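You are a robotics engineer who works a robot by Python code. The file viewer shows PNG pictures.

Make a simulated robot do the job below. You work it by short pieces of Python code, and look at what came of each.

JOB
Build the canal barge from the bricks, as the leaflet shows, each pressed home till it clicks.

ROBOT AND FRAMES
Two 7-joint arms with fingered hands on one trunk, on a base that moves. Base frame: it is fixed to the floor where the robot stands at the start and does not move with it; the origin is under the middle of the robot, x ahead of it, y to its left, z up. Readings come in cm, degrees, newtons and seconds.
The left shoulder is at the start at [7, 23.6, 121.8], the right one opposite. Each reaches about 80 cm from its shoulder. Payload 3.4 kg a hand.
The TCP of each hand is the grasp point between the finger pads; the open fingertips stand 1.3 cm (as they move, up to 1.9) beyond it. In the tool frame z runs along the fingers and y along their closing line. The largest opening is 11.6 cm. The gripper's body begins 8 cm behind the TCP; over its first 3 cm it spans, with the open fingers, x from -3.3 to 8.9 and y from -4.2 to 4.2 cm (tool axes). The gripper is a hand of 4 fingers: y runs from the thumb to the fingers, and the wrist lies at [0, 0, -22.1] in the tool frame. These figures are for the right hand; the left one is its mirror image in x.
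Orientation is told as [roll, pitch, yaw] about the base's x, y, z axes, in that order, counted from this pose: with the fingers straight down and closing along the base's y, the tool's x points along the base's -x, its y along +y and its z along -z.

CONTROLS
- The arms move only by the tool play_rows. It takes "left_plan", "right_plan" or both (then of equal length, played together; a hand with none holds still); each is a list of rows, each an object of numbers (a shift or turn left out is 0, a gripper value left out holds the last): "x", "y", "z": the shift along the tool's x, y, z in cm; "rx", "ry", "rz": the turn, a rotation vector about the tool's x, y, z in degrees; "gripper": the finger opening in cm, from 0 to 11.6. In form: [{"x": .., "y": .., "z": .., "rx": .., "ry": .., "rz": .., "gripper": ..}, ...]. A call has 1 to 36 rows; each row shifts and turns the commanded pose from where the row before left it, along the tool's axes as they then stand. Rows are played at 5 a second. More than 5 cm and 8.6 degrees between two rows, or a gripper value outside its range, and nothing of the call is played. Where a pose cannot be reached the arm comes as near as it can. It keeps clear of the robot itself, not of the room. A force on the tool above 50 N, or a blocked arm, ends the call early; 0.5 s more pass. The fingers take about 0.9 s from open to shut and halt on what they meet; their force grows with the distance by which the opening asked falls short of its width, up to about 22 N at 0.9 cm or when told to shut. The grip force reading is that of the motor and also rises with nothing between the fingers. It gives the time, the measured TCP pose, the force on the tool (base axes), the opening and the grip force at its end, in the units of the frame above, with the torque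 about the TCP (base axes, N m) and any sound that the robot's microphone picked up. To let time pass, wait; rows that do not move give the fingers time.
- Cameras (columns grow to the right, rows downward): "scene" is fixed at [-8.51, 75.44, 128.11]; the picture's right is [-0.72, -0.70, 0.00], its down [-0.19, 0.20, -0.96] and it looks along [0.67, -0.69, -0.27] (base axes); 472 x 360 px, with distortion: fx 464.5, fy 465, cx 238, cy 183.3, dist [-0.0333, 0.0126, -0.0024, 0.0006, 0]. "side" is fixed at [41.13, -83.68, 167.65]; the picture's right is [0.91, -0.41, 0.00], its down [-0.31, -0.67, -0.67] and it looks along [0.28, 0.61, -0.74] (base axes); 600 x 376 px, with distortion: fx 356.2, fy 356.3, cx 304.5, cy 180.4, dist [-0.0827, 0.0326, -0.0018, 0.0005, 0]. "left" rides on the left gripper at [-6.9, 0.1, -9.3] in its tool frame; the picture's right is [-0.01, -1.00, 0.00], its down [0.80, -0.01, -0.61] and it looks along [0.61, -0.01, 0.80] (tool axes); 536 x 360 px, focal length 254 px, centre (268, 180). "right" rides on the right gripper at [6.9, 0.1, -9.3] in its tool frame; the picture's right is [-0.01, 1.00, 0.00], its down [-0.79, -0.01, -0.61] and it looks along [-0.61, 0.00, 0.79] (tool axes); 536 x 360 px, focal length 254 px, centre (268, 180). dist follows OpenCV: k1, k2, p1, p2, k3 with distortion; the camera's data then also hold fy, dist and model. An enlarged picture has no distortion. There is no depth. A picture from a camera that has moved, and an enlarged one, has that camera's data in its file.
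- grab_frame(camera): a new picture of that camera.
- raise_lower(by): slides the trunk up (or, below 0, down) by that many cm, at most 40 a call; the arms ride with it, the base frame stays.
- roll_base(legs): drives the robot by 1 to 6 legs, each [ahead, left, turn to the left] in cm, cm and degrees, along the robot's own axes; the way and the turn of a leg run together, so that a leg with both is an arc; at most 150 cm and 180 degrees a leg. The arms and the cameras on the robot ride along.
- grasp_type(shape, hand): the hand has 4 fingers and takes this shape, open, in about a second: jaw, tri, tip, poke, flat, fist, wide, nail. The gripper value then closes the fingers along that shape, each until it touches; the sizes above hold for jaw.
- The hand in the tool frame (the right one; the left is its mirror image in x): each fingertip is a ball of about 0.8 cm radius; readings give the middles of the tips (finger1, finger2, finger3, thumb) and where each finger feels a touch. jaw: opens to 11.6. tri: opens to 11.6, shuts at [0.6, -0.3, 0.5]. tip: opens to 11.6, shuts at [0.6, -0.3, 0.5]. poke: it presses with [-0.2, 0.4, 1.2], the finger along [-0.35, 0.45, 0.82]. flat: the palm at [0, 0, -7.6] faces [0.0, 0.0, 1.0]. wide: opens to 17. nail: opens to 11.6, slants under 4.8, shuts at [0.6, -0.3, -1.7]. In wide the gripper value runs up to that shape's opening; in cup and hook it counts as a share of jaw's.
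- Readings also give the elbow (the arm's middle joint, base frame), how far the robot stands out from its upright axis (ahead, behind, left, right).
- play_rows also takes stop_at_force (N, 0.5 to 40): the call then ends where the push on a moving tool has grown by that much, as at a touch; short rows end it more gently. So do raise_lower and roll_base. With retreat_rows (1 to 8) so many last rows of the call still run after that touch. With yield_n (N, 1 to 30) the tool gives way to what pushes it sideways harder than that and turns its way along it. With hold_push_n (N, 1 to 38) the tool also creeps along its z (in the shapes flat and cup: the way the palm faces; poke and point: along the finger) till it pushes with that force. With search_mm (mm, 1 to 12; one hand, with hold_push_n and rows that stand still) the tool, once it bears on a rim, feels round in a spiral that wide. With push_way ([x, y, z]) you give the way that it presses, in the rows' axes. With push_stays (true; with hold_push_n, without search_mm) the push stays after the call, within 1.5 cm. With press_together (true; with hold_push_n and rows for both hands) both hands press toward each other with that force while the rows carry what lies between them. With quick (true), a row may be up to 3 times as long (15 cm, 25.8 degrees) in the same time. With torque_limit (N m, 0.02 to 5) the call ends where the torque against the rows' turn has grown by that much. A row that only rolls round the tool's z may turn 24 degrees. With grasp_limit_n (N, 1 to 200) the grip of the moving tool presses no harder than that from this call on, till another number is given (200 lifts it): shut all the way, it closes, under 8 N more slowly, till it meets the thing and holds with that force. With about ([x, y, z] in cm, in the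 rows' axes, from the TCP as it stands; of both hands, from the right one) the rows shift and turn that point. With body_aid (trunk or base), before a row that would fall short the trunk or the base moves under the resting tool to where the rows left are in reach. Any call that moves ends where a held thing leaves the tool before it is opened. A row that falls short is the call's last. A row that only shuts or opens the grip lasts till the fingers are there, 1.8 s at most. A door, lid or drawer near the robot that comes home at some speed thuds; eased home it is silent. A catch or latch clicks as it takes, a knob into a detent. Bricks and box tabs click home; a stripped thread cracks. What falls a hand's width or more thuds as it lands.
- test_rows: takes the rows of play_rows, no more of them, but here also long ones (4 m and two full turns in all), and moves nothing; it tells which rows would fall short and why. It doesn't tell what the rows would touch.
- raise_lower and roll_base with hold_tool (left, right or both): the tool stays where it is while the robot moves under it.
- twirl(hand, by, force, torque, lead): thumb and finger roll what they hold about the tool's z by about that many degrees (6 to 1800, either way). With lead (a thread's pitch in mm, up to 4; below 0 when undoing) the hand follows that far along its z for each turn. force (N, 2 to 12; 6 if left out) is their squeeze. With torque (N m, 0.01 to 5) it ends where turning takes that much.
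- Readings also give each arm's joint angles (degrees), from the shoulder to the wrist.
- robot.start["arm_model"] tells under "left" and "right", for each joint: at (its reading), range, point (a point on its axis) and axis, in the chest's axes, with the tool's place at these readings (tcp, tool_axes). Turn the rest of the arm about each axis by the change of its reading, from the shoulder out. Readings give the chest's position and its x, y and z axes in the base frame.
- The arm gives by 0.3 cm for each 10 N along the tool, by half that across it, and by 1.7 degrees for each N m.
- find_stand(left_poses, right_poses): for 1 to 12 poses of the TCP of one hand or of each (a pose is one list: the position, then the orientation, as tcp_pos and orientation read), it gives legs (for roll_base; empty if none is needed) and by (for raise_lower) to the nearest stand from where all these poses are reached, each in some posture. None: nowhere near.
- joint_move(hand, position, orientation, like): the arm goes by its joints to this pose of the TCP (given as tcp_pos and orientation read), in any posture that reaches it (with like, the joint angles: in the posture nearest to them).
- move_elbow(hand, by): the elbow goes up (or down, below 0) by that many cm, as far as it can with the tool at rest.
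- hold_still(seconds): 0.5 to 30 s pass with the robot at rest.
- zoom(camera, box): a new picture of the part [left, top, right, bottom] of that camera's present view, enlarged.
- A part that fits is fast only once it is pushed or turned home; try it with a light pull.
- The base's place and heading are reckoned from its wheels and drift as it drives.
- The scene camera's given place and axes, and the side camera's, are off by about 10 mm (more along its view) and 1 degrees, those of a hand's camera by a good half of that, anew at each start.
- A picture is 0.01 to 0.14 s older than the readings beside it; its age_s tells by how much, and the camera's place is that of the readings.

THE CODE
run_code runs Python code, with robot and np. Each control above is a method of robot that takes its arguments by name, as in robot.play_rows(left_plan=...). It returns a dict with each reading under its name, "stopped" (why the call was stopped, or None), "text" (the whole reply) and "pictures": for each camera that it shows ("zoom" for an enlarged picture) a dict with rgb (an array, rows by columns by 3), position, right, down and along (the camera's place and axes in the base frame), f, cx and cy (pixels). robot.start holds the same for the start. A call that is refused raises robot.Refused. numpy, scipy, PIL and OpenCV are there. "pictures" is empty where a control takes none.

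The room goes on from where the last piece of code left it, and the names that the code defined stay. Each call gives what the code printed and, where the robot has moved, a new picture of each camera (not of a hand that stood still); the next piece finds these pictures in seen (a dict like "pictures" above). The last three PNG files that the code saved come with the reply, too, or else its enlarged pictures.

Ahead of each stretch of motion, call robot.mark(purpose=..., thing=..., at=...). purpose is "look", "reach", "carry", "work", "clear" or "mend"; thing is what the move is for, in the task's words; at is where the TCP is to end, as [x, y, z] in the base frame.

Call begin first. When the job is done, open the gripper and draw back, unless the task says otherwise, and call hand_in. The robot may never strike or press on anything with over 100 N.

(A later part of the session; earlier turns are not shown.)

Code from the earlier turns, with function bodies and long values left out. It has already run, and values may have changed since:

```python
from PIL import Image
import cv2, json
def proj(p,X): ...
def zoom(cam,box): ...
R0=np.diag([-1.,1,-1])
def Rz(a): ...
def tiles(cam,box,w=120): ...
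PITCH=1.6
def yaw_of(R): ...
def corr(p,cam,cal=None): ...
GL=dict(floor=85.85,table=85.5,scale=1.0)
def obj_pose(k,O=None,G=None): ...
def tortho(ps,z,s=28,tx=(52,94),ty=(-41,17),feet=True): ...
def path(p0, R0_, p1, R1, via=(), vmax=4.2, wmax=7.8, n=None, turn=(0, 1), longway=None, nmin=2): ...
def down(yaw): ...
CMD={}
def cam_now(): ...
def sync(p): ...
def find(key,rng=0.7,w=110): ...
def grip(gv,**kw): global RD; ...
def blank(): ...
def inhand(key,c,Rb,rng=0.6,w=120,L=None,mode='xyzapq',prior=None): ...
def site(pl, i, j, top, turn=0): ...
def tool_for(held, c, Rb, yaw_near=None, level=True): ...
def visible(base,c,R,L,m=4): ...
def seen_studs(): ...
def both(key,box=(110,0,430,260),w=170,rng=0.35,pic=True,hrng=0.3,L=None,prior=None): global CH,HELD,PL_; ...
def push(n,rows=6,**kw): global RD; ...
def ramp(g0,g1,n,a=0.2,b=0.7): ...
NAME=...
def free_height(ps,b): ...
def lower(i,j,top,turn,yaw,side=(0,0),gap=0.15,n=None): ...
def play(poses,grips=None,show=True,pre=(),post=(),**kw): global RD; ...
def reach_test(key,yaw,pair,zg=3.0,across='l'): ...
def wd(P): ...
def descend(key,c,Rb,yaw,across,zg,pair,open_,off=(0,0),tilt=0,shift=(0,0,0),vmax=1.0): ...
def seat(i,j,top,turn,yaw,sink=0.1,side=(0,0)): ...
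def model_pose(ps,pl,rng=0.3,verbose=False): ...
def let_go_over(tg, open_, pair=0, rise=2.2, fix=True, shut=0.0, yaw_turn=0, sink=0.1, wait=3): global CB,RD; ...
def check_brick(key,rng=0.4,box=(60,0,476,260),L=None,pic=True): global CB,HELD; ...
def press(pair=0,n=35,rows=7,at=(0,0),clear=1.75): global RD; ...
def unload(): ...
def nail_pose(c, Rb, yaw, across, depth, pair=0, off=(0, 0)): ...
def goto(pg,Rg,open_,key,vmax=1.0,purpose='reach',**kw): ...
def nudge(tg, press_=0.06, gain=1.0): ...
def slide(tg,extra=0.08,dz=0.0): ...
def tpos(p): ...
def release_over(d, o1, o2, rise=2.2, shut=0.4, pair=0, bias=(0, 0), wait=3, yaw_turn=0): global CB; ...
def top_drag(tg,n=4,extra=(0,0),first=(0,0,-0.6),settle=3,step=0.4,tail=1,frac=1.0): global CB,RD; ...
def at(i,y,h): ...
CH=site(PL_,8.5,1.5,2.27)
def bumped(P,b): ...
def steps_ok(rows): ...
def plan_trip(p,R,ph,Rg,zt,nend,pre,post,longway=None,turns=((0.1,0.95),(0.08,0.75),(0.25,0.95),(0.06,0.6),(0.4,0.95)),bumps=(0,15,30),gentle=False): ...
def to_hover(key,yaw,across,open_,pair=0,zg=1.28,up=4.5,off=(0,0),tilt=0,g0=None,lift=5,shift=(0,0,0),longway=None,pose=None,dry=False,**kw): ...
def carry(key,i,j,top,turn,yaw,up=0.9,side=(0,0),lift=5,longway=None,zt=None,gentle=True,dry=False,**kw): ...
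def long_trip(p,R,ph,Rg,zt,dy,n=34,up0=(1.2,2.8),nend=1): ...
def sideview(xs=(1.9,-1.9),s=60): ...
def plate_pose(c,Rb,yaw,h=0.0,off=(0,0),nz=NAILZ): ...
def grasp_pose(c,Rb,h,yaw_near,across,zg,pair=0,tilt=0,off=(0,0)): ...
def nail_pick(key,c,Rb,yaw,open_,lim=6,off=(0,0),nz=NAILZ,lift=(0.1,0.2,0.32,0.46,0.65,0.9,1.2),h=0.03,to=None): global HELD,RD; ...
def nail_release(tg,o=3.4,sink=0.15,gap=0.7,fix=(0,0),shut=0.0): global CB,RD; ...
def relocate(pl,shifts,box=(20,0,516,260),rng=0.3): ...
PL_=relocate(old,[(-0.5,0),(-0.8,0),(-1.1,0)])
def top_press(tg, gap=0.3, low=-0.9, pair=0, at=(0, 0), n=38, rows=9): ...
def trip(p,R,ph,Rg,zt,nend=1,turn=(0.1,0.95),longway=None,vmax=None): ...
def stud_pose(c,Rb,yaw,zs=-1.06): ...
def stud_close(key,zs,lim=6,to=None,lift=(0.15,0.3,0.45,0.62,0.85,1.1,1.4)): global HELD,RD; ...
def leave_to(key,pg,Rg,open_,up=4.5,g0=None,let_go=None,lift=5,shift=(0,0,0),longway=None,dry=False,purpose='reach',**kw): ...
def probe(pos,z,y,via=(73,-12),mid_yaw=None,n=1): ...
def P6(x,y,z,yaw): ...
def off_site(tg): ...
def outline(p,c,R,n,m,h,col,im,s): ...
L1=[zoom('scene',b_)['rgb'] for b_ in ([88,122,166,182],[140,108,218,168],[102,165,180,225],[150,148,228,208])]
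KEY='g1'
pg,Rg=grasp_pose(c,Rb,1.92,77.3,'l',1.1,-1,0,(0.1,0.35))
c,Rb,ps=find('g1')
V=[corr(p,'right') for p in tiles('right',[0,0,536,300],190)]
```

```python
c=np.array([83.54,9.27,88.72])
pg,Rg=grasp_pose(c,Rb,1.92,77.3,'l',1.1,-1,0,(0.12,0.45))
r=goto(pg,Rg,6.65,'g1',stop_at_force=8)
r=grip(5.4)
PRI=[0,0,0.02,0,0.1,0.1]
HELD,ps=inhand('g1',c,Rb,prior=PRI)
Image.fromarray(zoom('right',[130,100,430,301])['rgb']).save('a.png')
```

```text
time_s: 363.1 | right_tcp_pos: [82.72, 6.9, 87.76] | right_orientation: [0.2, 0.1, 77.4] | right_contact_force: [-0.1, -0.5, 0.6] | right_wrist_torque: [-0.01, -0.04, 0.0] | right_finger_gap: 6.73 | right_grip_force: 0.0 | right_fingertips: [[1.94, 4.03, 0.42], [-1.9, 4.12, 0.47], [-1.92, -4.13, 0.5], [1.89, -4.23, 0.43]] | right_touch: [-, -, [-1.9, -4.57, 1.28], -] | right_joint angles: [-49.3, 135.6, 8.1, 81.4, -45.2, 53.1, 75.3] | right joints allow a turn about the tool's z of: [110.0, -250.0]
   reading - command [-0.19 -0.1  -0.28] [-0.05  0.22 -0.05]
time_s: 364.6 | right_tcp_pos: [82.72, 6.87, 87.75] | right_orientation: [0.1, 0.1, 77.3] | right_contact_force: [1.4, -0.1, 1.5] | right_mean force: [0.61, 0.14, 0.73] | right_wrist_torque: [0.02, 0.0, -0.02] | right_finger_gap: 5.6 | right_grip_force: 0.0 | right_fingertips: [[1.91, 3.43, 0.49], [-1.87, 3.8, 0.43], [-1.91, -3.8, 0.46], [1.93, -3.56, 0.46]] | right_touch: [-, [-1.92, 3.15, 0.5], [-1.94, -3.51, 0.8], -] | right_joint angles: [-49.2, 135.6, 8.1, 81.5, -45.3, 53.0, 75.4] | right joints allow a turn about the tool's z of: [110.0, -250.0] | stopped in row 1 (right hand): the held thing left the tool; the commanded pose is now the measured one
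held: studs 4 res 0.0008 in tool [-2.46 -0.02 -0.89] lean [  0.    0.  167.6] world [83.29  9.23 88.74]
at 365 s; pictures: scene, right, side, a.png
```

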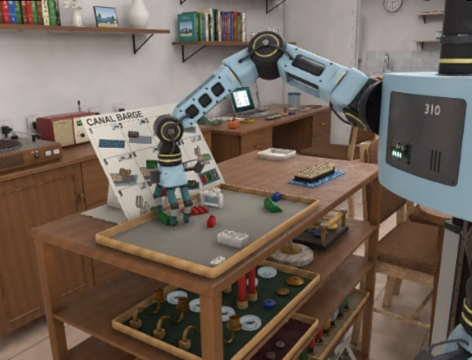

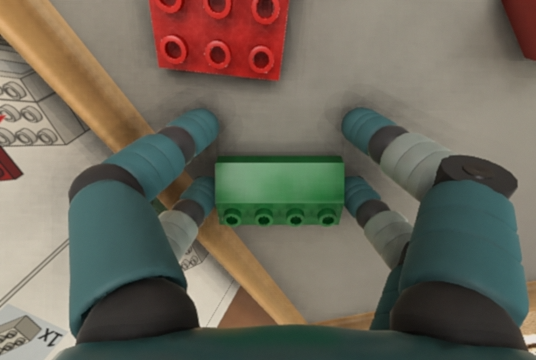

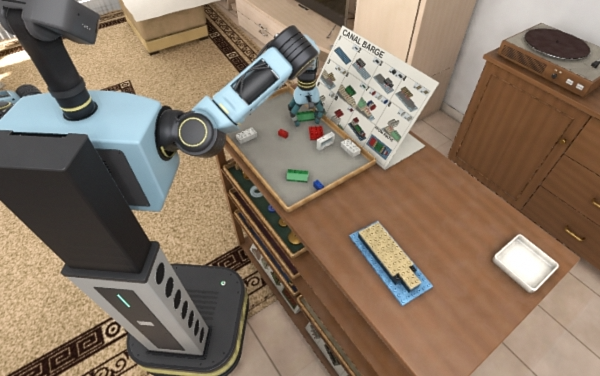

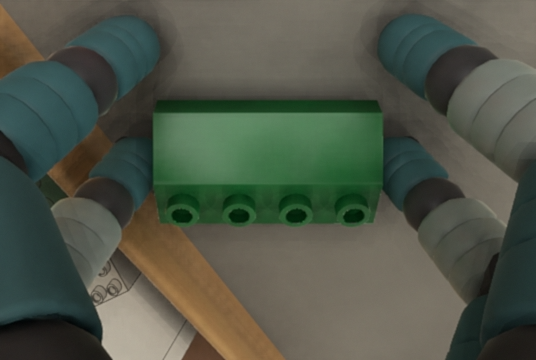

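```python
t,R=sync(cam_now())
r=play([(t,R),(t+[0,0,.15],R),(t+[0,0,.3],R),(t+[0,0,.3],R)],[6.6]*4,post=[dict(gripper=5.3)])
t,R=sync(cam_now()); HELD,ps=inhand('g1',np.array([83.29,9.23,88.74]),Rb,prior=PRI)
Image.fromarray(zoom('right',[130,100,430,301])['rgb']).save('a.png')
```

```text
time_s: 367.5 | right_tcp_pos: [82.64, 6.84, 88.18] | right_orientation: [0.2, 0.1, 77.4] | right_contact_force: [0.4, -0.3, 0.3] | right_mean force: [-0.34, 0.35, 0.27] | right_wrist_torque: [0.01, -0.01, -0.01] | right_finger_gap: 5.47 | right_grip_force: 0.1 | right_fingertips: [[1.8, 3.39, 0.45], [-1.87, 3.8, 0.43], [-1.91, -3.8, 0.46], [1.93, -3.56, 0.46]] | right_touch: [-, [-1.98, 3.29, 0.55], [-1.94, -3.18, 0.43], -] | right_joint angles: [-48.7, 135.7, 8.0, 81.8, -45.2, 53.3, 75.5] | right joints allow a turn about the tool's z of: [110.0, -250.0]
   reading - command [-0.08  0.01  0.03] [-0.02  0.05  0.07]
held: studs 4 res 0.0007 in tool [-2.47 -0.   -0.62] lean [  0.    -0.   167.47] world [83.15  9.26 88.82]
at 367 s; pictures: scene, side, a.png
```

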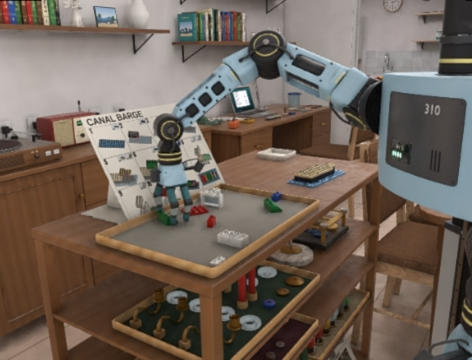

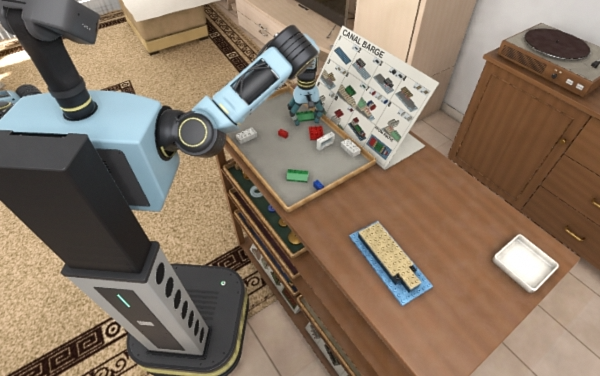

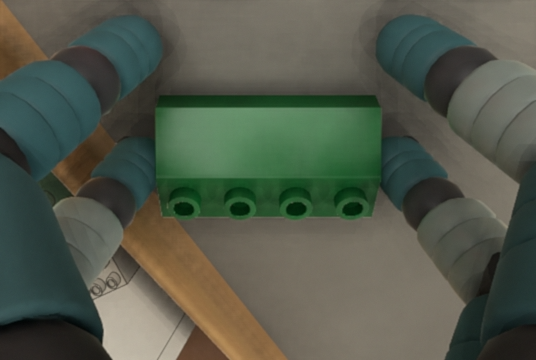

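```python
r=grip(4.6)
t,R=sync(cam_now()); HELD,ps=inhand('g1',t+R@HELD[0],Rb,prior=PRI)
def green_lines(c,Rb):
    a=3.18; pr=np.array([[-.78,-2.28],[-.78,-.36],[.8,-.36],[2.38,-1.93],[2.38,-2.28],[-.78,-2.28]])
    L=[np.linspace([s*a,*pr[k]],[s*a,*pr[k+1]],14) for s in (-1,1) for k in range(5)]+[np.linspace([-a,*q],[a,*q],40) for q in pr[1:5]]
    return c+np.vstack(L)@Rb.T
def show_green(c,Rb,box,name='a.png'):
    p=corr(zoom('right',box),'right'); s=1.8; im=np.array(Image.fromarray(p['rgb']).resize((int(536*s),int(360*s)),Image.BICUBIC)); im=np.clip(im*1.4,0,255).astype(np.uint8)
    for u in proj(p,green_lines(c,Rb))*s: cv2.circle(im,(int(round(u[0])),int(round(u[1]))),1,(255,0,0),-1)
    Image.fromarray(im).save(name)
show_green(t+R@HELD[0],R@HELD[1],[195,130,365,244])
```

```text
time_s: 368.6 | right_tcp_pos: [82.64, 6.84, 88.18] | right_orientation: [0.2, 0.1, 77.4] | right_contact_force: [1.0, -0.4, 0.4] | right_mean force: [0.37, -0.15, 0.15] | right_wrist_torque: [0.03, 0.05, -0.01] | right_finger_gap: 4.96 | right_grip_force: 0.1 | right_fingertips: [[1.83, 3.0, 0.52], [-1.87, 3.8, 0.43], [-1.91, -3.8, 0.46], [1.87, -3.16, 0.5]] | right_touch: [-, [-1.91, 3.08, 0.48], [-1.9, -3.2, 0.55], -] | right_joint angles: [-48.7, 135.7, 8.0, 81.8, -45.2, 53.3, 75.5] | right joints allow a turn about the tool's z of: [110.0, -250.0]
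held: studs 4 res 0.0019 in tool [-2.46 -0.01 -0.61] lean [  0.    -0.01 167.32] world [83.16  9.25 88.81]
at 369 s; pictures: scene, right, side, a.png
```

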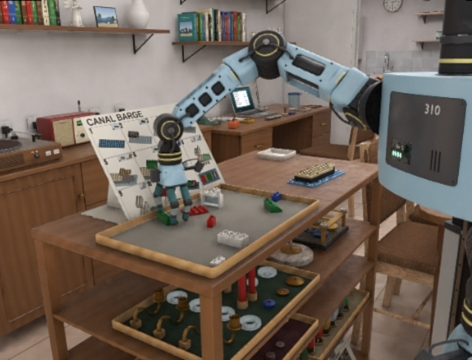

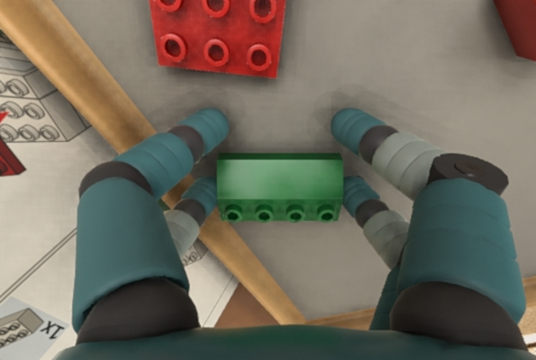

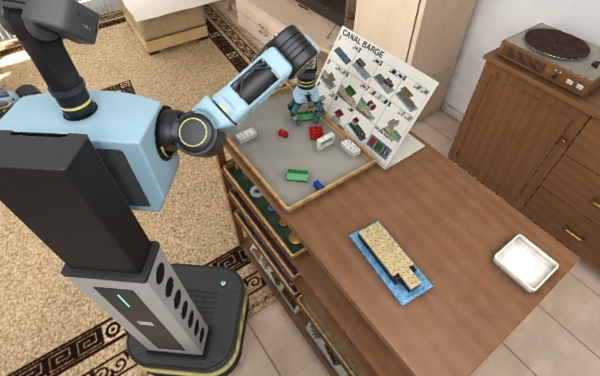

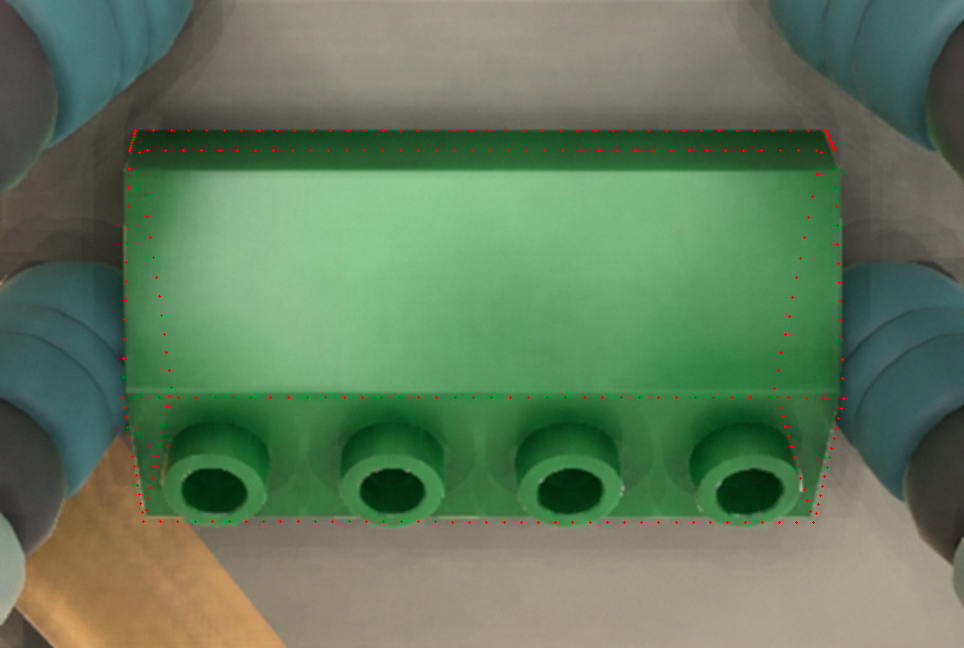

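```python
t,R=sync(cam_now())
robot.mark(purpose='carry',thing=NAME['g1'],at=[83,-52,90.8])
r=play([(t+[0,0,.3],R),(t+[-.05,0,1.0],R),(t+[-.2,0,2.0],R),(t+[-.4,0,2.8],R)])
t,R=sync(cam_now()); HELD,ps=inhand('g1',t+R@HELD[0],R@HELD[1],prior=PRI)
show_green(t+R@HELD[0],R@HELD[1],[195,130,365,244])
for yaw,tn,j in ((185,0,3),(5,180,2)):
    ct,Rt=site(PL_,6.5,j,4.48,tn); pt,Rt_=tool_for(HELD,ct,Rt,yaw); print(yaw,pt,yaw_of(Rt_@R0.T),'slope toward',PL_[1].T@(Rt_@HELD[1])[:,1])
```

```text
time_s: 370.1 | right_tcp_pos: [82.24, 6.99, 90.77] | right_orientation: [0.2, 0.1, 77.4] | right_contact_force: [-0.1, 0.1, 0.1] | right_wrist_torque: [-0.03, -0.04, -0.04] | right_finger_gap: 4.96 | right_grip_force: 0.0 | right_fingertips: [[1.96, 3.16, 0.58], [-1.84, 3.77, 0.52], [-1.96, -3.73, 0.57], [1.87, -3.16, 0.5]] | right_touch: [-, [-1.87, 3.25, 0.49], [-1.92, -3.17, 0.48], -] | right_joint angles: [-43.7, 136.0, 6.8, 83.8, -45.1, 56.1, 76.2] | right joints allow a turn about the tool's z of: [100.0, -260.0]
   reading - command [ 0.04  0.14 -0.24] [-0.01 -0.11  0.06]
held: studs 4 res 0.0006 in tool [-2.47 -0.02 -0.58] lean [  0.01   0.06 167.51] world [82.77  9.27 91.48]
185 [ 83.33 -51.9   90.88] -174.15102590009315 slope toward [0. 1. 0.]
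5 [ 76.81 -52.52  90.88] 5.848716175863476 slope toward [-0. -1.  0.]
at 370 s; pictures: scene, right, side, a.png
```

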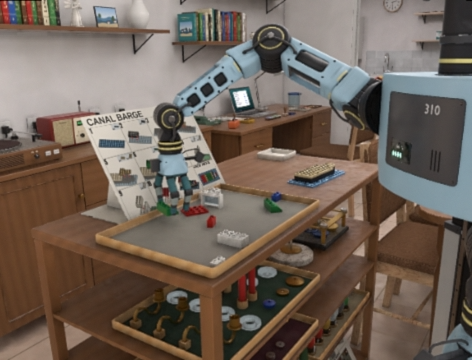

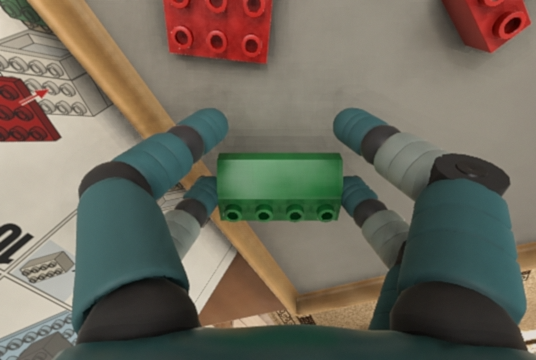

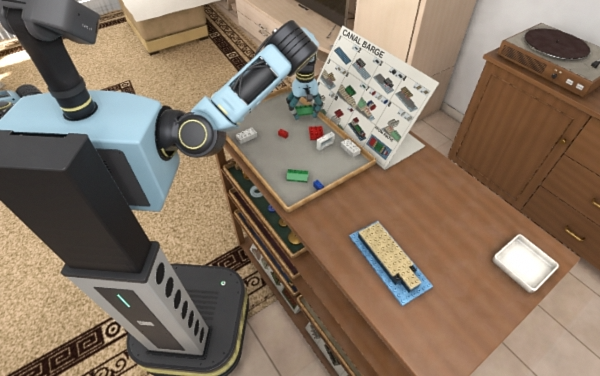

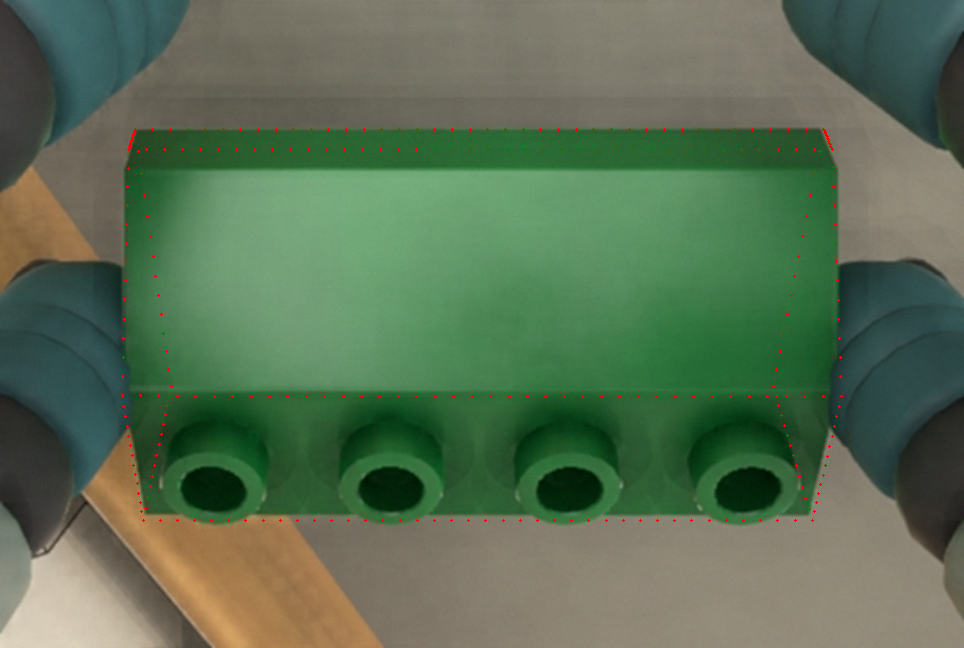

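```python
r=carry('g1',6.5,3,4.48,0,185,up=0.9,lift=3,gentle=False)
both('g1',box=(20,0,516,300),prior=PRI)
show_green(*CH,[175,100,385,241],'c.png')
p=zoom('scene',[285,135,355,188]); Image.fromarray(np.clip(p['rgb']*1.3,0,255).astype(np.uint8)).save('b.png')
```

```text
turn (0.12, 0.88) bump 0 rows 25
time_s: 376.2 | right_tcp_pos: [83.52, -51.83, 92.19] | right_orientation: [0.4, 0.2, -174.3] | right_contact_force: [0.0, 0.1, -0.5] | right_wrist_torque: [0.0, 0.0, 0.01] | right_finger_gap: 4.9 | right_grip_force: 0.0 | right_fingertips: [[1.96, 3.16, 0.58], [-1.89, 3.55, 0.54], [-1.96, -3.73, 0.57], [1.87, -3.16, 0.5]] | right_touch: [-, [-1.91, 3.12, 0.42], [-1.91, -3.19, 0.52], -] | right_joint angles: [60.1, 138.7, -100.4, 75.8, -59.7, 67.4, -103.9] | right joints allow a turn about the tool's z of: [330.0, -70.0]
   reading - command [ 0.19  0.07 -0.  ] [-0.03 -0.05 -0.15]
model: studs 16 res 0.0057 moved [ 0.07  0.22 -0.04] lean [ -0.04   0.03 -84.08]
held: studs 4 res 0.0009 in tool [-2.46 -0.05 -0.62] lean [  0.07   0.03 -84.21] world [ 81.01 -52.14  92.78]
brick at i,j,top 6.638926774532701 3.028115172219025 5.839 turn [-0.13  0.    0.11]
at 376 s; pictures: scene, right, side, a.png, c.png, b.png
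```

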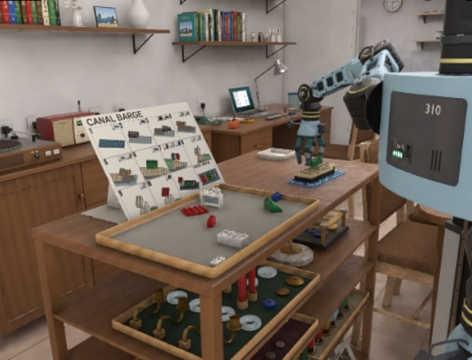

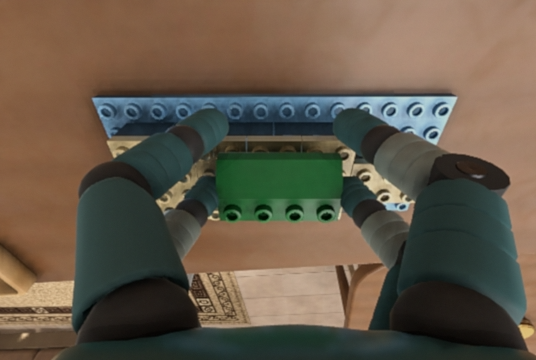

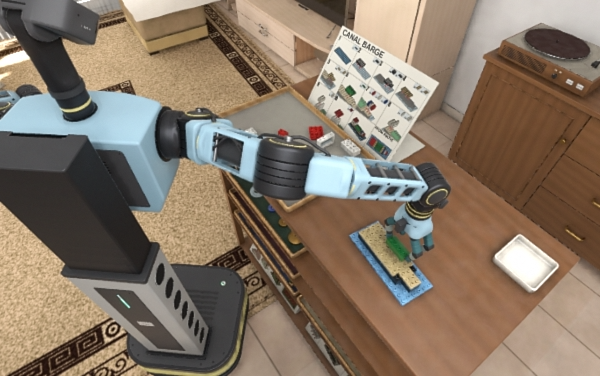

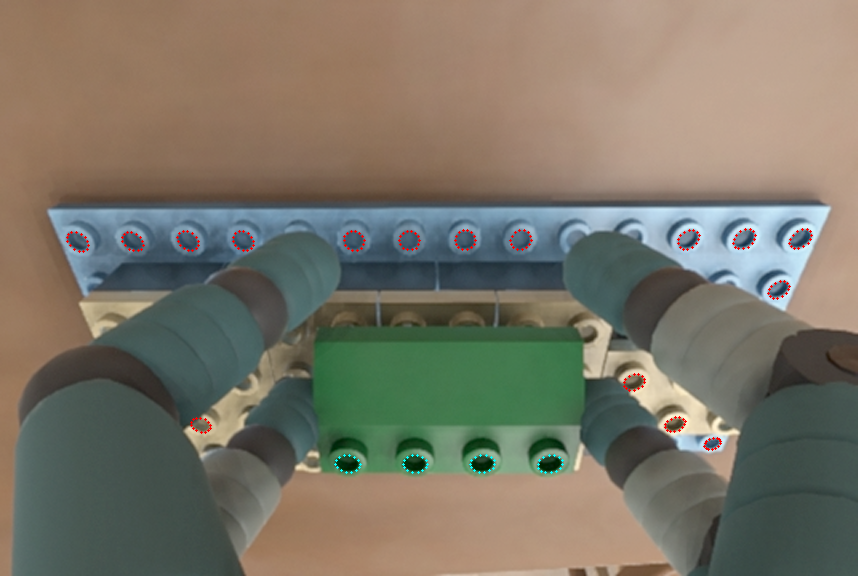

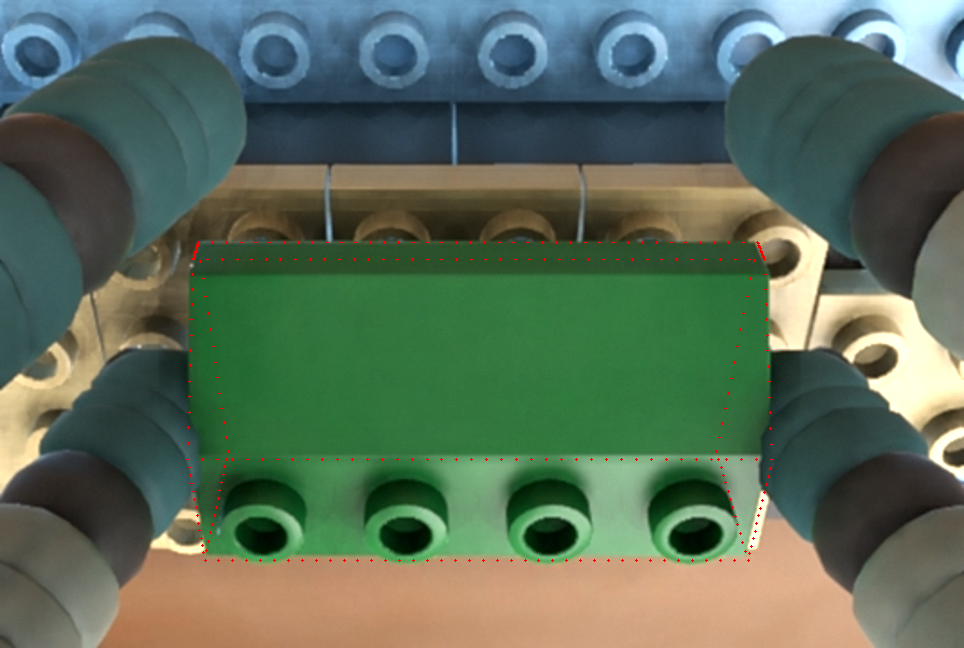

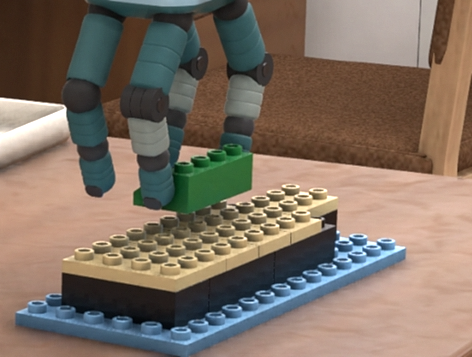

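```python
TG=(6.5,3,4.48,0,185)
r=seat(*TG,sink=0.1)
both('g1',box=(20,0,516,300),prior=PRI,pic=False); print(off_site(TG))
show_green(*site(PL_,6.5,3,4.82,0),[195,125,365,239],'a.png')
p=zoom('scene',[290,145,345,187]); Image.fromarray(np.clip(p['rgb']*1.3,0,255).astype(np.uint8)).save('b.png')
```

```text
time_s: 377.4 | right_tcp_pos: [83.48, -51.54, 91.35] | right_orientation: [0.4, 0.2, -174.3] | right_contact_force: [-0.1, -0.9, 1.5] | right_wrist_torque: [-0.01, 0.03, -0.03] | right_finger_gap: 4.9 | right_grip_force: 0.0 | right_fingertips: [[1.96, 3.16, 0.58], [-1.89, 3.55, 0.54], [-1.96, -3.73, 0.57], [1.87, -3.16, 0.5]] | right_touch: [-, [-1.88, 3.11, 0.47], [-1.89, -3.27, 0.49], -] | right_joint angles: [60.7, 138.1, -101.7, 76.3, -60.0, 66.0, -103.3] | right joints allow a turn about the tool's z of: [330.0, -70.0]
   reading - command [0.09 0.18 0.32] [-0.12 -0.13 -0.19]
model: studs 23 res 0.0057 moved [ 0.1   0.11 -0.05] lean [ -0.12  -0.1  -84.05]
held: studs 4 res 0.0015 in tool [-2.45 -0.04 -0.63] lean [  0.06  -0.08 -84.17] world [ 81.01 -51.81  91.71]
brick at i,j,top 6.500991219418924 2.979912360128694 4.824 turn [-0.12  0.02  0.18]
[ 0.   -0.03  0.34]
at 377 s; pictures: scene, right, side, a.png, b.png
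```

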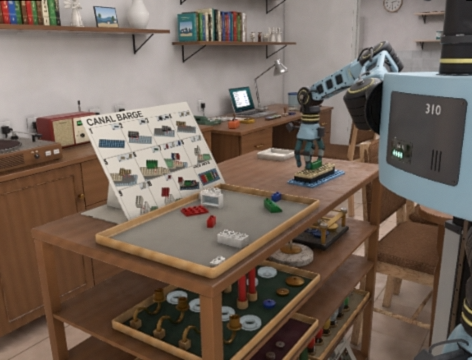

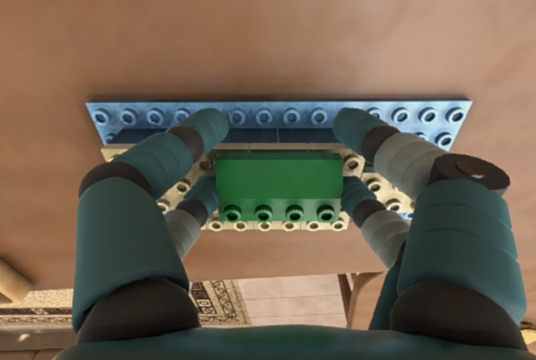

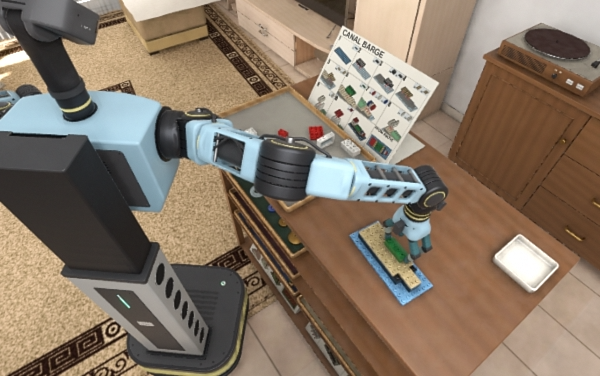

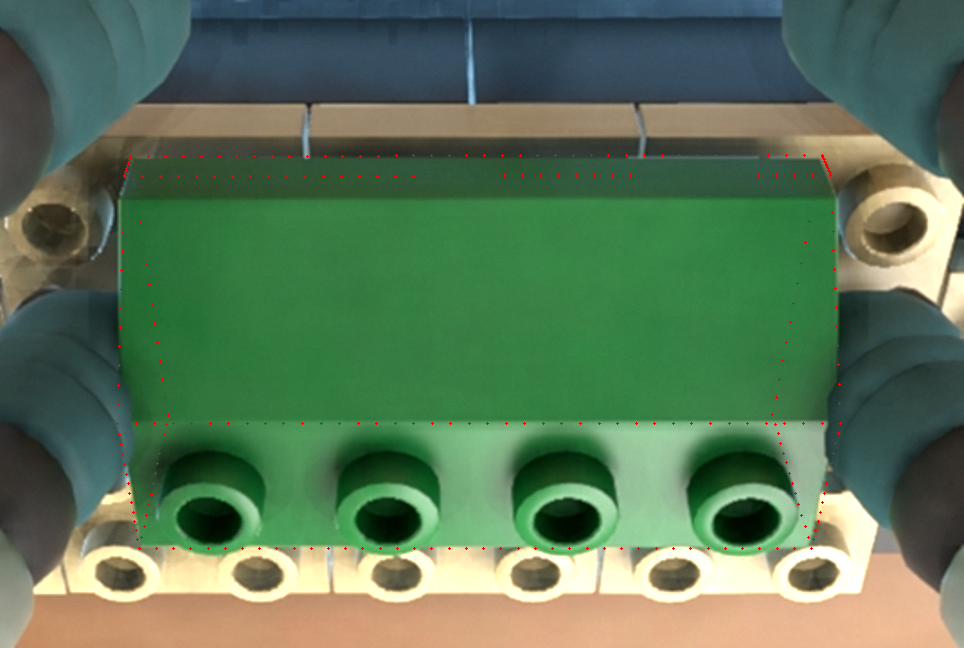

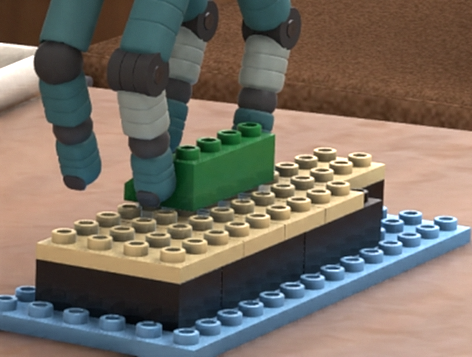

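```python
robot.mark(purpose='work',thing=NAME['g1'],at=[83.3,-51.6,92.8])
r=release_over((0,0,-0.03),7.0,7.0,rise=1.95,shut=0.0,pair=-1,bias=(0,0.4),wait=2)
CB=site(PL_,6.5,3,4.82,0); check_brick('g1',rng=0.3,box=(20,0,516,300),pic=False)
r=top_press(TG,gap=0.3,low=1.4,pair=-1,at=(0,0.4))
p=zoom('scene',[290,145,345,187]); Image.fromarray(np.clip(p['rgb']*1.3,0,255).astype(np.uint8)).save('b.png')
sync(cam_now()); both(None,box=(20,0,516,300),pic=False); show_green(*site(PL_,6.5,3,4.48,0),[185,100,375,228],'a.png')
```

```text
time_s: 384.7 | right_tcp_pos: [83.19, -51.44, 93.6] | right_orientation: [-0.2, 0.0, -174.1] | right_contact_force: [0.9, 0.6, -0.4] | right_wrist_torque: [0.0, -0.02, 0.01] | right_finger_gap: 1.76 | right_grip_force: 21.4 | right_fingertips: [[1.85, 0.6, 0.49], [-1.87, 3.76, 0.56], [-1.96, -3.73, 0.57], [1.92, -0.28, 0.3]] | right_touch: [-, [-1.93, 3.2, 0.45], [-1.86, -3.31, 0.51], -] | right_joint angles: [59.9, 140.1, -97.8, 76.6, -60.2, 70.2, -103.4] | right joints allow a turn about the tool's z of: [330.0, -70.0]
   reading - command [-0.11  0.13 -0.03] [0.2  0.02 0.13]
model: studs 21 res 0.0043 moved [-0.05 -0.03  0.17] lean [  0.04   0.02 -84.11]
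Traceback (most recent call last):
  File "code171", line 3, in <module>
    CB=site(PL_,6.5,3,4.82,0); check_brick('g1',rng=0.3,box=(20,0,516,300),pic=False)
                               ~~~~~~~~~~~^^^^^^^^^^^^^^^^^^^^^^^^^^^^^^^^^^^^^^^^^^^
  File "code56", line 16, in check_brick
    both(key,box=box,w=180,hrng=rng,L=L,pic=pic,prior=[0,0,0.03,0.005,.01,.01]); CB=(CH[0].copy(),CH[1].copy())
    ~~~~^^^^^^^^^^^^^^^^^^^^^^^^^^^^^^^^^^^^^^^^^^^^^^^^^^^^^^^^^^^^^^^^^^^^^^^
  File "code28", line 28, in both
    HELD,_=inhand(key,t+Rt@HELD[0],Rt@HELD[1],rng=hrng,L=L,prior=prior); CH=(t+Rt@HELD[0],Rt@HELD[1]); c2,R2=PL_
           ~~~~~~^^^^^^^^^^^^^^^^^^^^^^^^^^^^^^^^^^^^^^^^^^^^^^^^^^^^^^
  File "code24", line 10, in inhand
    print('held: studs',len(m[2]),'res',round(m[3].mean(),4),'in tool',R.T@(m[0]-t),'lean',Rot.from_matrix(m[1]).as_euler('ZYX',degrees=True)[::-1],'world',m[0])
                            ~^^^
TypeError: 'NoneType' object is not subscriptable
at 388 s; pictures: scene, right, side, 2121_zoom.png, 2124_zoom.png, 2125_zoom.png
```

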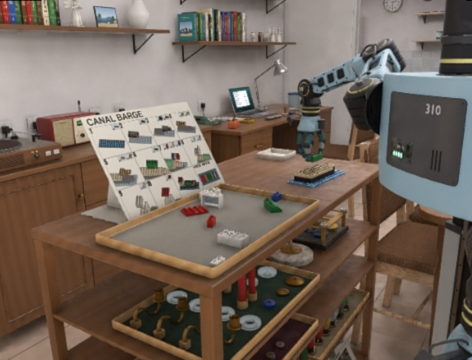

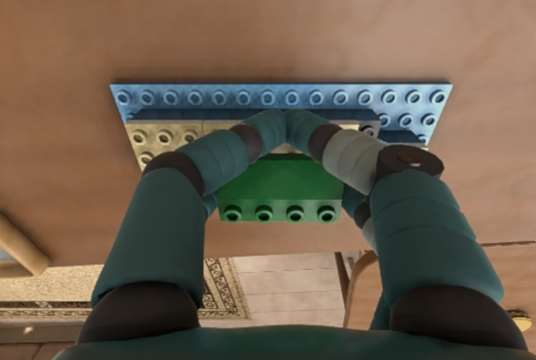

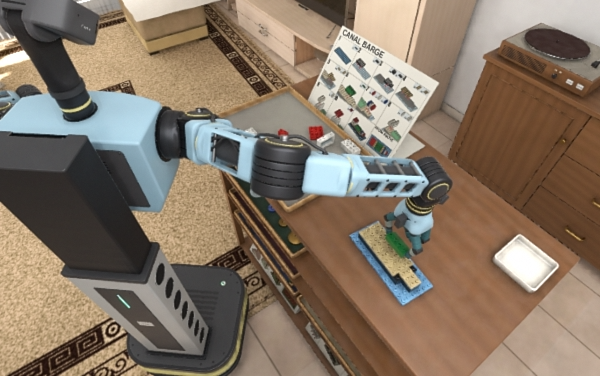

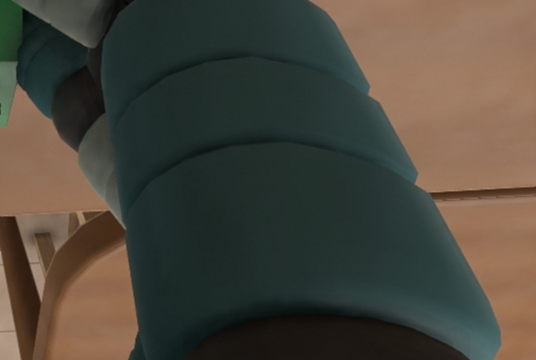

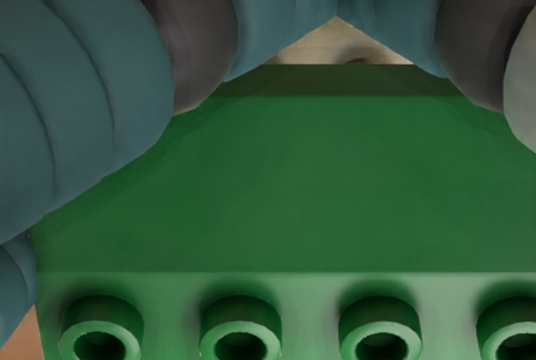

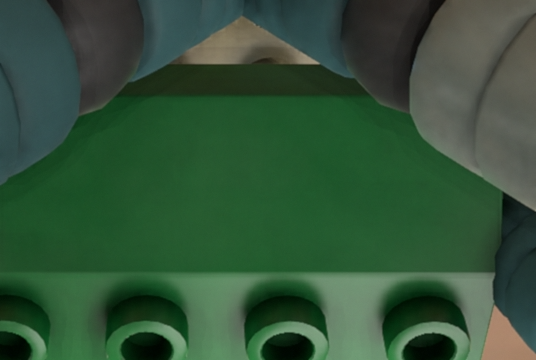

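```python
t,R=sync(cam_now()); Rb_=Rz(-84.17)
HELD=(np.array([-2.45,-0.04,-0.63]),R.T@Rb_)
both('g1',box=(20,0,516,300),prior=PRI,pic=False)
robot.mark(purpose='mend',thing=NAME['g1'],at=[83.4,-51.6,91.3])
r=seat(*TG,sink=0.1)
both('g1',box=(20,0,516,300),prior=PRI,pic=False); print(off_site(TG))
show_green(*site(PL_,6.5,3,4.82,0),[195,125,365,239],'a.png')
p=zoom('scene',[290,145,345,187]); Image.fromarray(np.clip(p['rgb']*1.3,0,255).astype(np.uint8)).save('b.png')
```

```text
model: studs 21 res 0.0042 moved [-0. -0. -0.] lean [ -0.01  -0.   -84.11]
held: studs 4 res 0.0015 in tool [-2.47 -0.02 -0.65] lean [ -0.     0.01 -84.02] world [ 80.73 -51.77  94.46]
brick at i,j,top 6.435798907792154 2.8473827830049316 7.402 turn [0.09 0.01 0.01]
time_s: 394.1 | right_tcp_pos: [83.34, -51.6, 91.16] | right_orientation: [-0.1, -0.1, -174.1] | right_contact_force: [0.5, -1.2, 4.2] | right_wrist_torque: [-0.04, 0.1, -0.02] | right_finger_gap: 1.74 | right_grip_force: 21.8 | right_fingertips: [[1.85, 0.6, 0.49], [-1.87, 3.76, 0.56], [-1.96, -3.73, 0.57], [1.92, -0.28, 0.3]] | right_touch: [-, [-1.85, 3.2, 0.51], [-1.97, -3.18, 0.47], -] | right_joint angles: [62.0, 137.8, -101.6, 75.3, -60.8, 67.3, -103.6] | right joints allow a turn about the tool's z of: [330.0, -70.0]
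   reading - command [-0.1   0.03  0.05] [-0.03  0.08  0.2 ]
model: studs 21 res 0.006 moved [ 0.08 -0.04 -0.12] lean [ -0.26  -0.04 -84.05]
held: studs 4 res 0.0024 in tool [-2.47 -0.03 -0.69] lean [ -0.2   -0.1  -84.01] world [ 80.99 -51.96  91.79]
brick at i,j,top 6.537867140891395 2.928357393306033 4.876 turn [ 0.05 -0.06  0.16]
[ 0.06 -0.11  0.4 ]
at 398 s; pictures: scene, right, side, a.png, b.png
```

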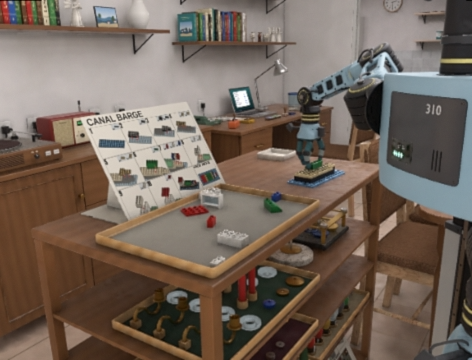

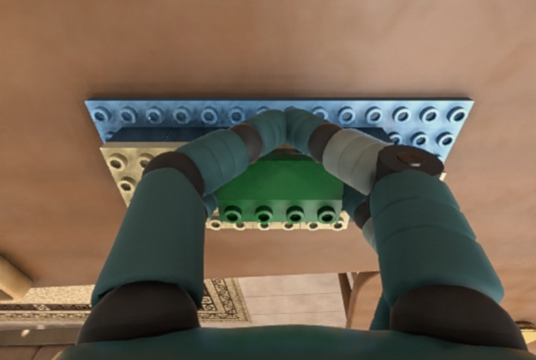

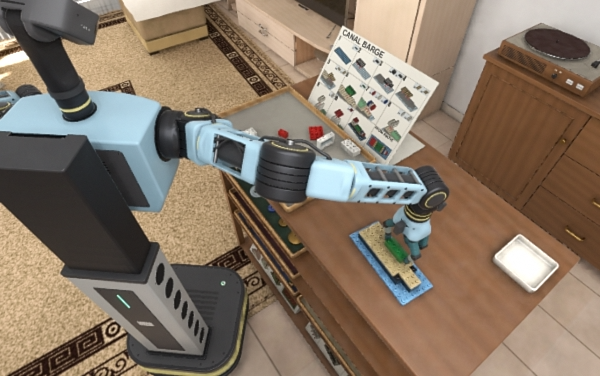

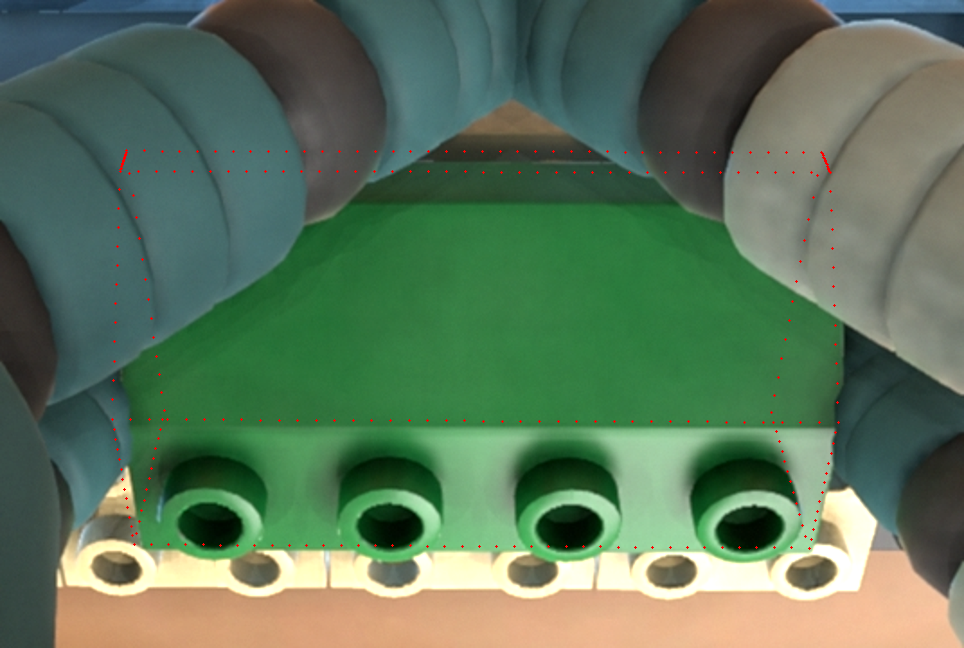

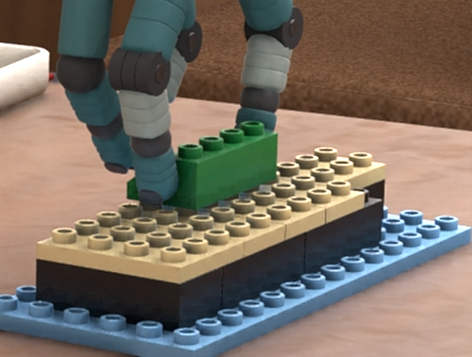

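```python
r=slide(TG,0.08,dz=0.02)
both('g1',box=(20,0,516,300),prior=PRI,pic=False); e=off_site(TG); print(e)
if np.abs(e[:2]).max()<0.055:
    r=grip(8.2)
    both('g1',box=(20,0,516,300),prior=PRI,pic=False); print(off_site(TG))
show_green(*site(PL_,6.5,3,4.82,0),[165,110,395,264],'a.png')
p=zoom('scene',[290,145,345,187]); Image.fromarray(np.clip(p['rgb']*1.3,0,255).astype(np.uint8)).save('b.png')
```

```text
slide [-0.06  0.11  0.  ]
time_s: 400.8 | right_tcp_pos: [83.49, -51.38, 91.12] | right_orientation: [-0.1, -0.3, -174.1] | right_contact_force: [-1.8, -0.8, 2.9] | right_wrist_torque: [-0.05, 0.03, 0.04] | right_finger_gap: 1.74 | right_grip_force: 21.6 | right_fingertips: [[1.85, 0.6, 0.49], [-1.87, 3.76, 0.56], [-1.91, -3.61, 0.47], [1.92, -0.28, 0.3]] | right_touch: [-, [-1.87, 3.12, 0.49], [-1.91, -3.19, 0.55], -] | right_joint angles: [61.9, 137.4, -101.6, 75.0, -60.7, 67.4, -103.5] | right joints allow a turn about the tool's z of: [330.0, -70.0]
   reading - command [-0.11  0.23 -0.  ] [0.08 0.1  0.02]
model: studs 21 res 0.0044 moved [0.16 0.01 0.02] lean [ -0.03   0.01 -83.95]
held: studs 4 res 0.0013 in tool [-2.47 -0.02 -0.68] lean [ -0.05  -0.02 -83.9 ] world [ 81.2  -51.88  91.75]
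brick at i,j,top 6.5078322676716756 2.9812817651598413 4.808 turn [ 0.03 -0.04 -0.04]
[ 0.01 -0.03  0.33]
time_s: 405.5 | right_tcp_pos: [83.7, -51.41, 90.98] | right_orientation: [-0.2, -0.1, -174.1] | right_contact_force: [-0.2, -0.2, 0.4] | right_mean force: [-0.3, -0.23, 1.17] | right_wrist_torque: [0.0, 0.05, 0.02] | right_finger_gap: 8.17 | right_grip_force: 0.1 | right_fingertips: [[1.97, 4.77, 0.5], [-1.94, 4.95, 0.44], [-1.86, -4.88, 0.53], [1.91, -4.89, 0.47]] | right_joint angles: [62.0, 137.5, -101.6, 75.2, -60.7, 67.2, -103.4] | right joints allow a turn about the tool's z of: [330.0, -70.0]
model: studs 29 res 0.0074 moved [-0.09  0.14 -0.  ] lean [ -0.04   0.04 -83.92]
held: studs 4 res 0.002 in tool [-2.53  0.   -0.77] lean [ -0.01   0.11 -83.99] world [ 81.11 -51.75  91.75]
brick at i,j,top 6.503623650894604 2.9866583800624262 4.801 turn [-0.07  0.08  0.03]
[ 0.01 -0.02  0.32]
at 406 s; pictures: scene, right, side, a.png, b.png
```

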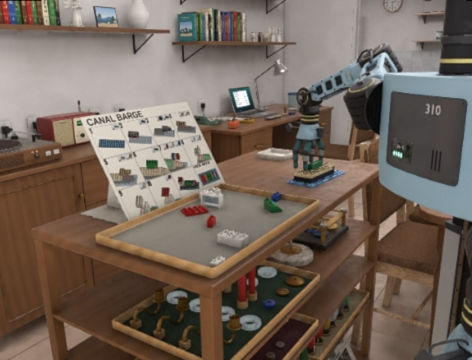

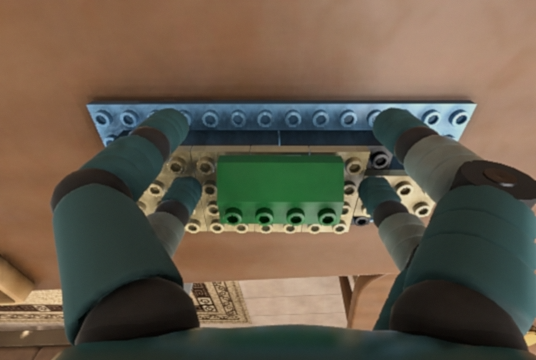

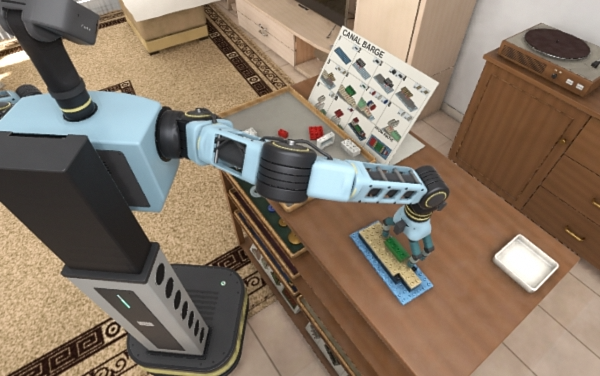

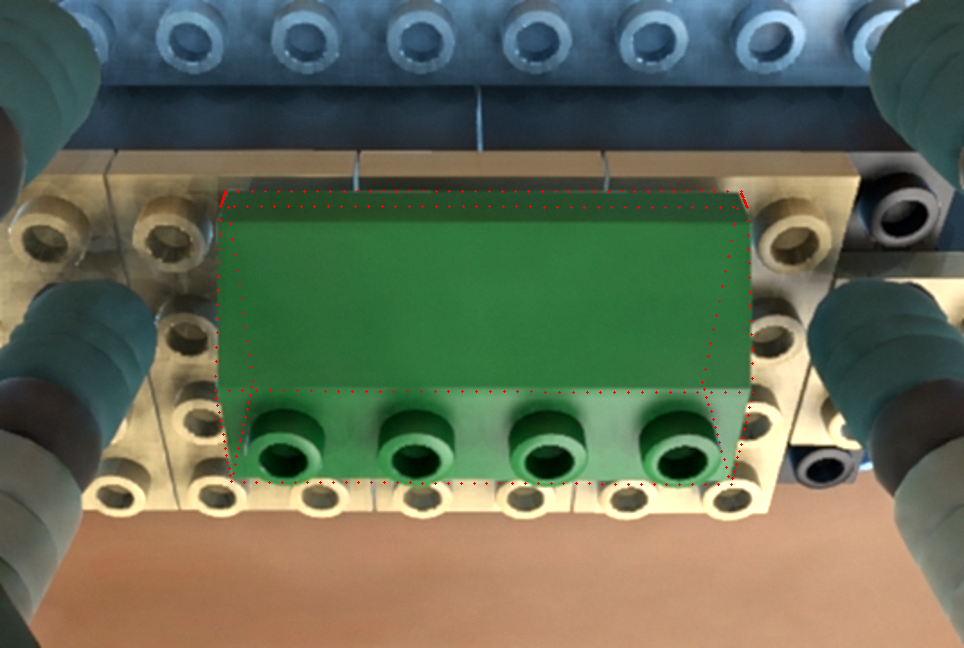

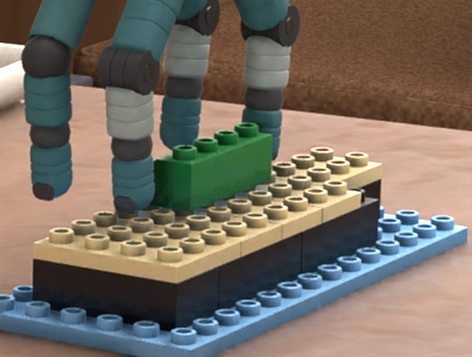

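```python
def rise_shut(tg,pair,at=(0,0),gap=0.55,low=1.4,yaw=None):
    t,R=CMD['right']; R2=down(yaw_of(R@R0.T) if yaw is None else yaw); c=site(PL_,tg[0]+at[0]/PITCH,tg[1]+at[1]/PITCH,tg[2]+0.35)[0]; p=c+[0,0,gap]-R2@np.array([1.9*pair,0,low])
    robot.mark(purpose='work',thing=NAME[KEY],at=(p-[0,0,gap+0.35]).round(2).tolist())
    P=path(t,R,p,R2,via=[np.r_[t[:2],p[2]]]*2,vmax=1.3,nmin=3,turn=(0.4,1))
    return play(P,post=[dict(gripper=0.0)])
r=rise_shut(TG,-1,(0,0.4))
both(None,box=(20,0,516,300),pic=False)
r=top_press(TG,gap=0.45,low=1.4,pair=-1,at=(0,0.4))
p=zoom('scene',[290,145,345,187]); Image.fromarray(np.clip(p['rgb']*1.3,0,255).astype(np.uint8)).save('b.png')
sync(cam_now()); both(None,box=(20,0,516,300),pic=False); show_green(*site(PL_,6.5,3,4.48,0),[185,100,375,228],'a.png')
```

```text
time_s: 410.2 | right_tcp_pos: [83.34, -51.44, 93.86] | right_orientation: [0.1, 0.2, -174.1] | right_contact_force: [0.1, 0.1, 0.9] | right_wrist_torque: [0.01, -0.01, -0.02] | right_finger_gap: 0.0 | right_grip_force: 21.7 | right_fingertips: [[1.89, 0.68, 0.47], [-1.94, 0.33, 0.43], [-1.93, -0.49, 0.45], [1.91, -0.25, 0.38]] | right_joint angles: [59.3, 140.1, -97.7, 76.8, -60.1, 69.6, -103.2] | right joints allow a turn about the tool's z of: [330.0, -70.0]
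   reading - command [-0.08  0.06  0.13] [-0.08 -0.21  0.  ]
model: studs 25 res 0.0048 moved [-0.02  0.06 -0.04] lean [ -0.01   0.02 -84.05]
time_s: 412.1 | right_tcp_pos: [83.19, -51.41, 92.72] | right_orientation: [0.4, -0.8, -174.4] | right_contact_force: [-0.5, 2.0, 37.7] | right_mean force: [-0.19, 0.8, 21.17] | right_wrist_torque: [-0.03, 0.82, -0.02] | right_finger_gap: 0.0 | right_grip_force: 21.7 | right_fingertips: [[1.89, 0.68, 0.47], [-1.94, 0.33, 0.43], [-1.88, -0.53, 0.25], [1.95, -0.18, 0.36]] | right_joint angles: [60.3, 137.3, -99.9, 74.0, -60.0, 69.5, -103.7] | right joints allow a turn about the tool's z of: [330.0, -70.0]
model: studs 23 res 0.0044 moved [ 0.03 -0.17 -0.02] lean [  0.01  -0.04 -84.11]
at 412 s; pictures: scene, right, side, b.png, a.png
```

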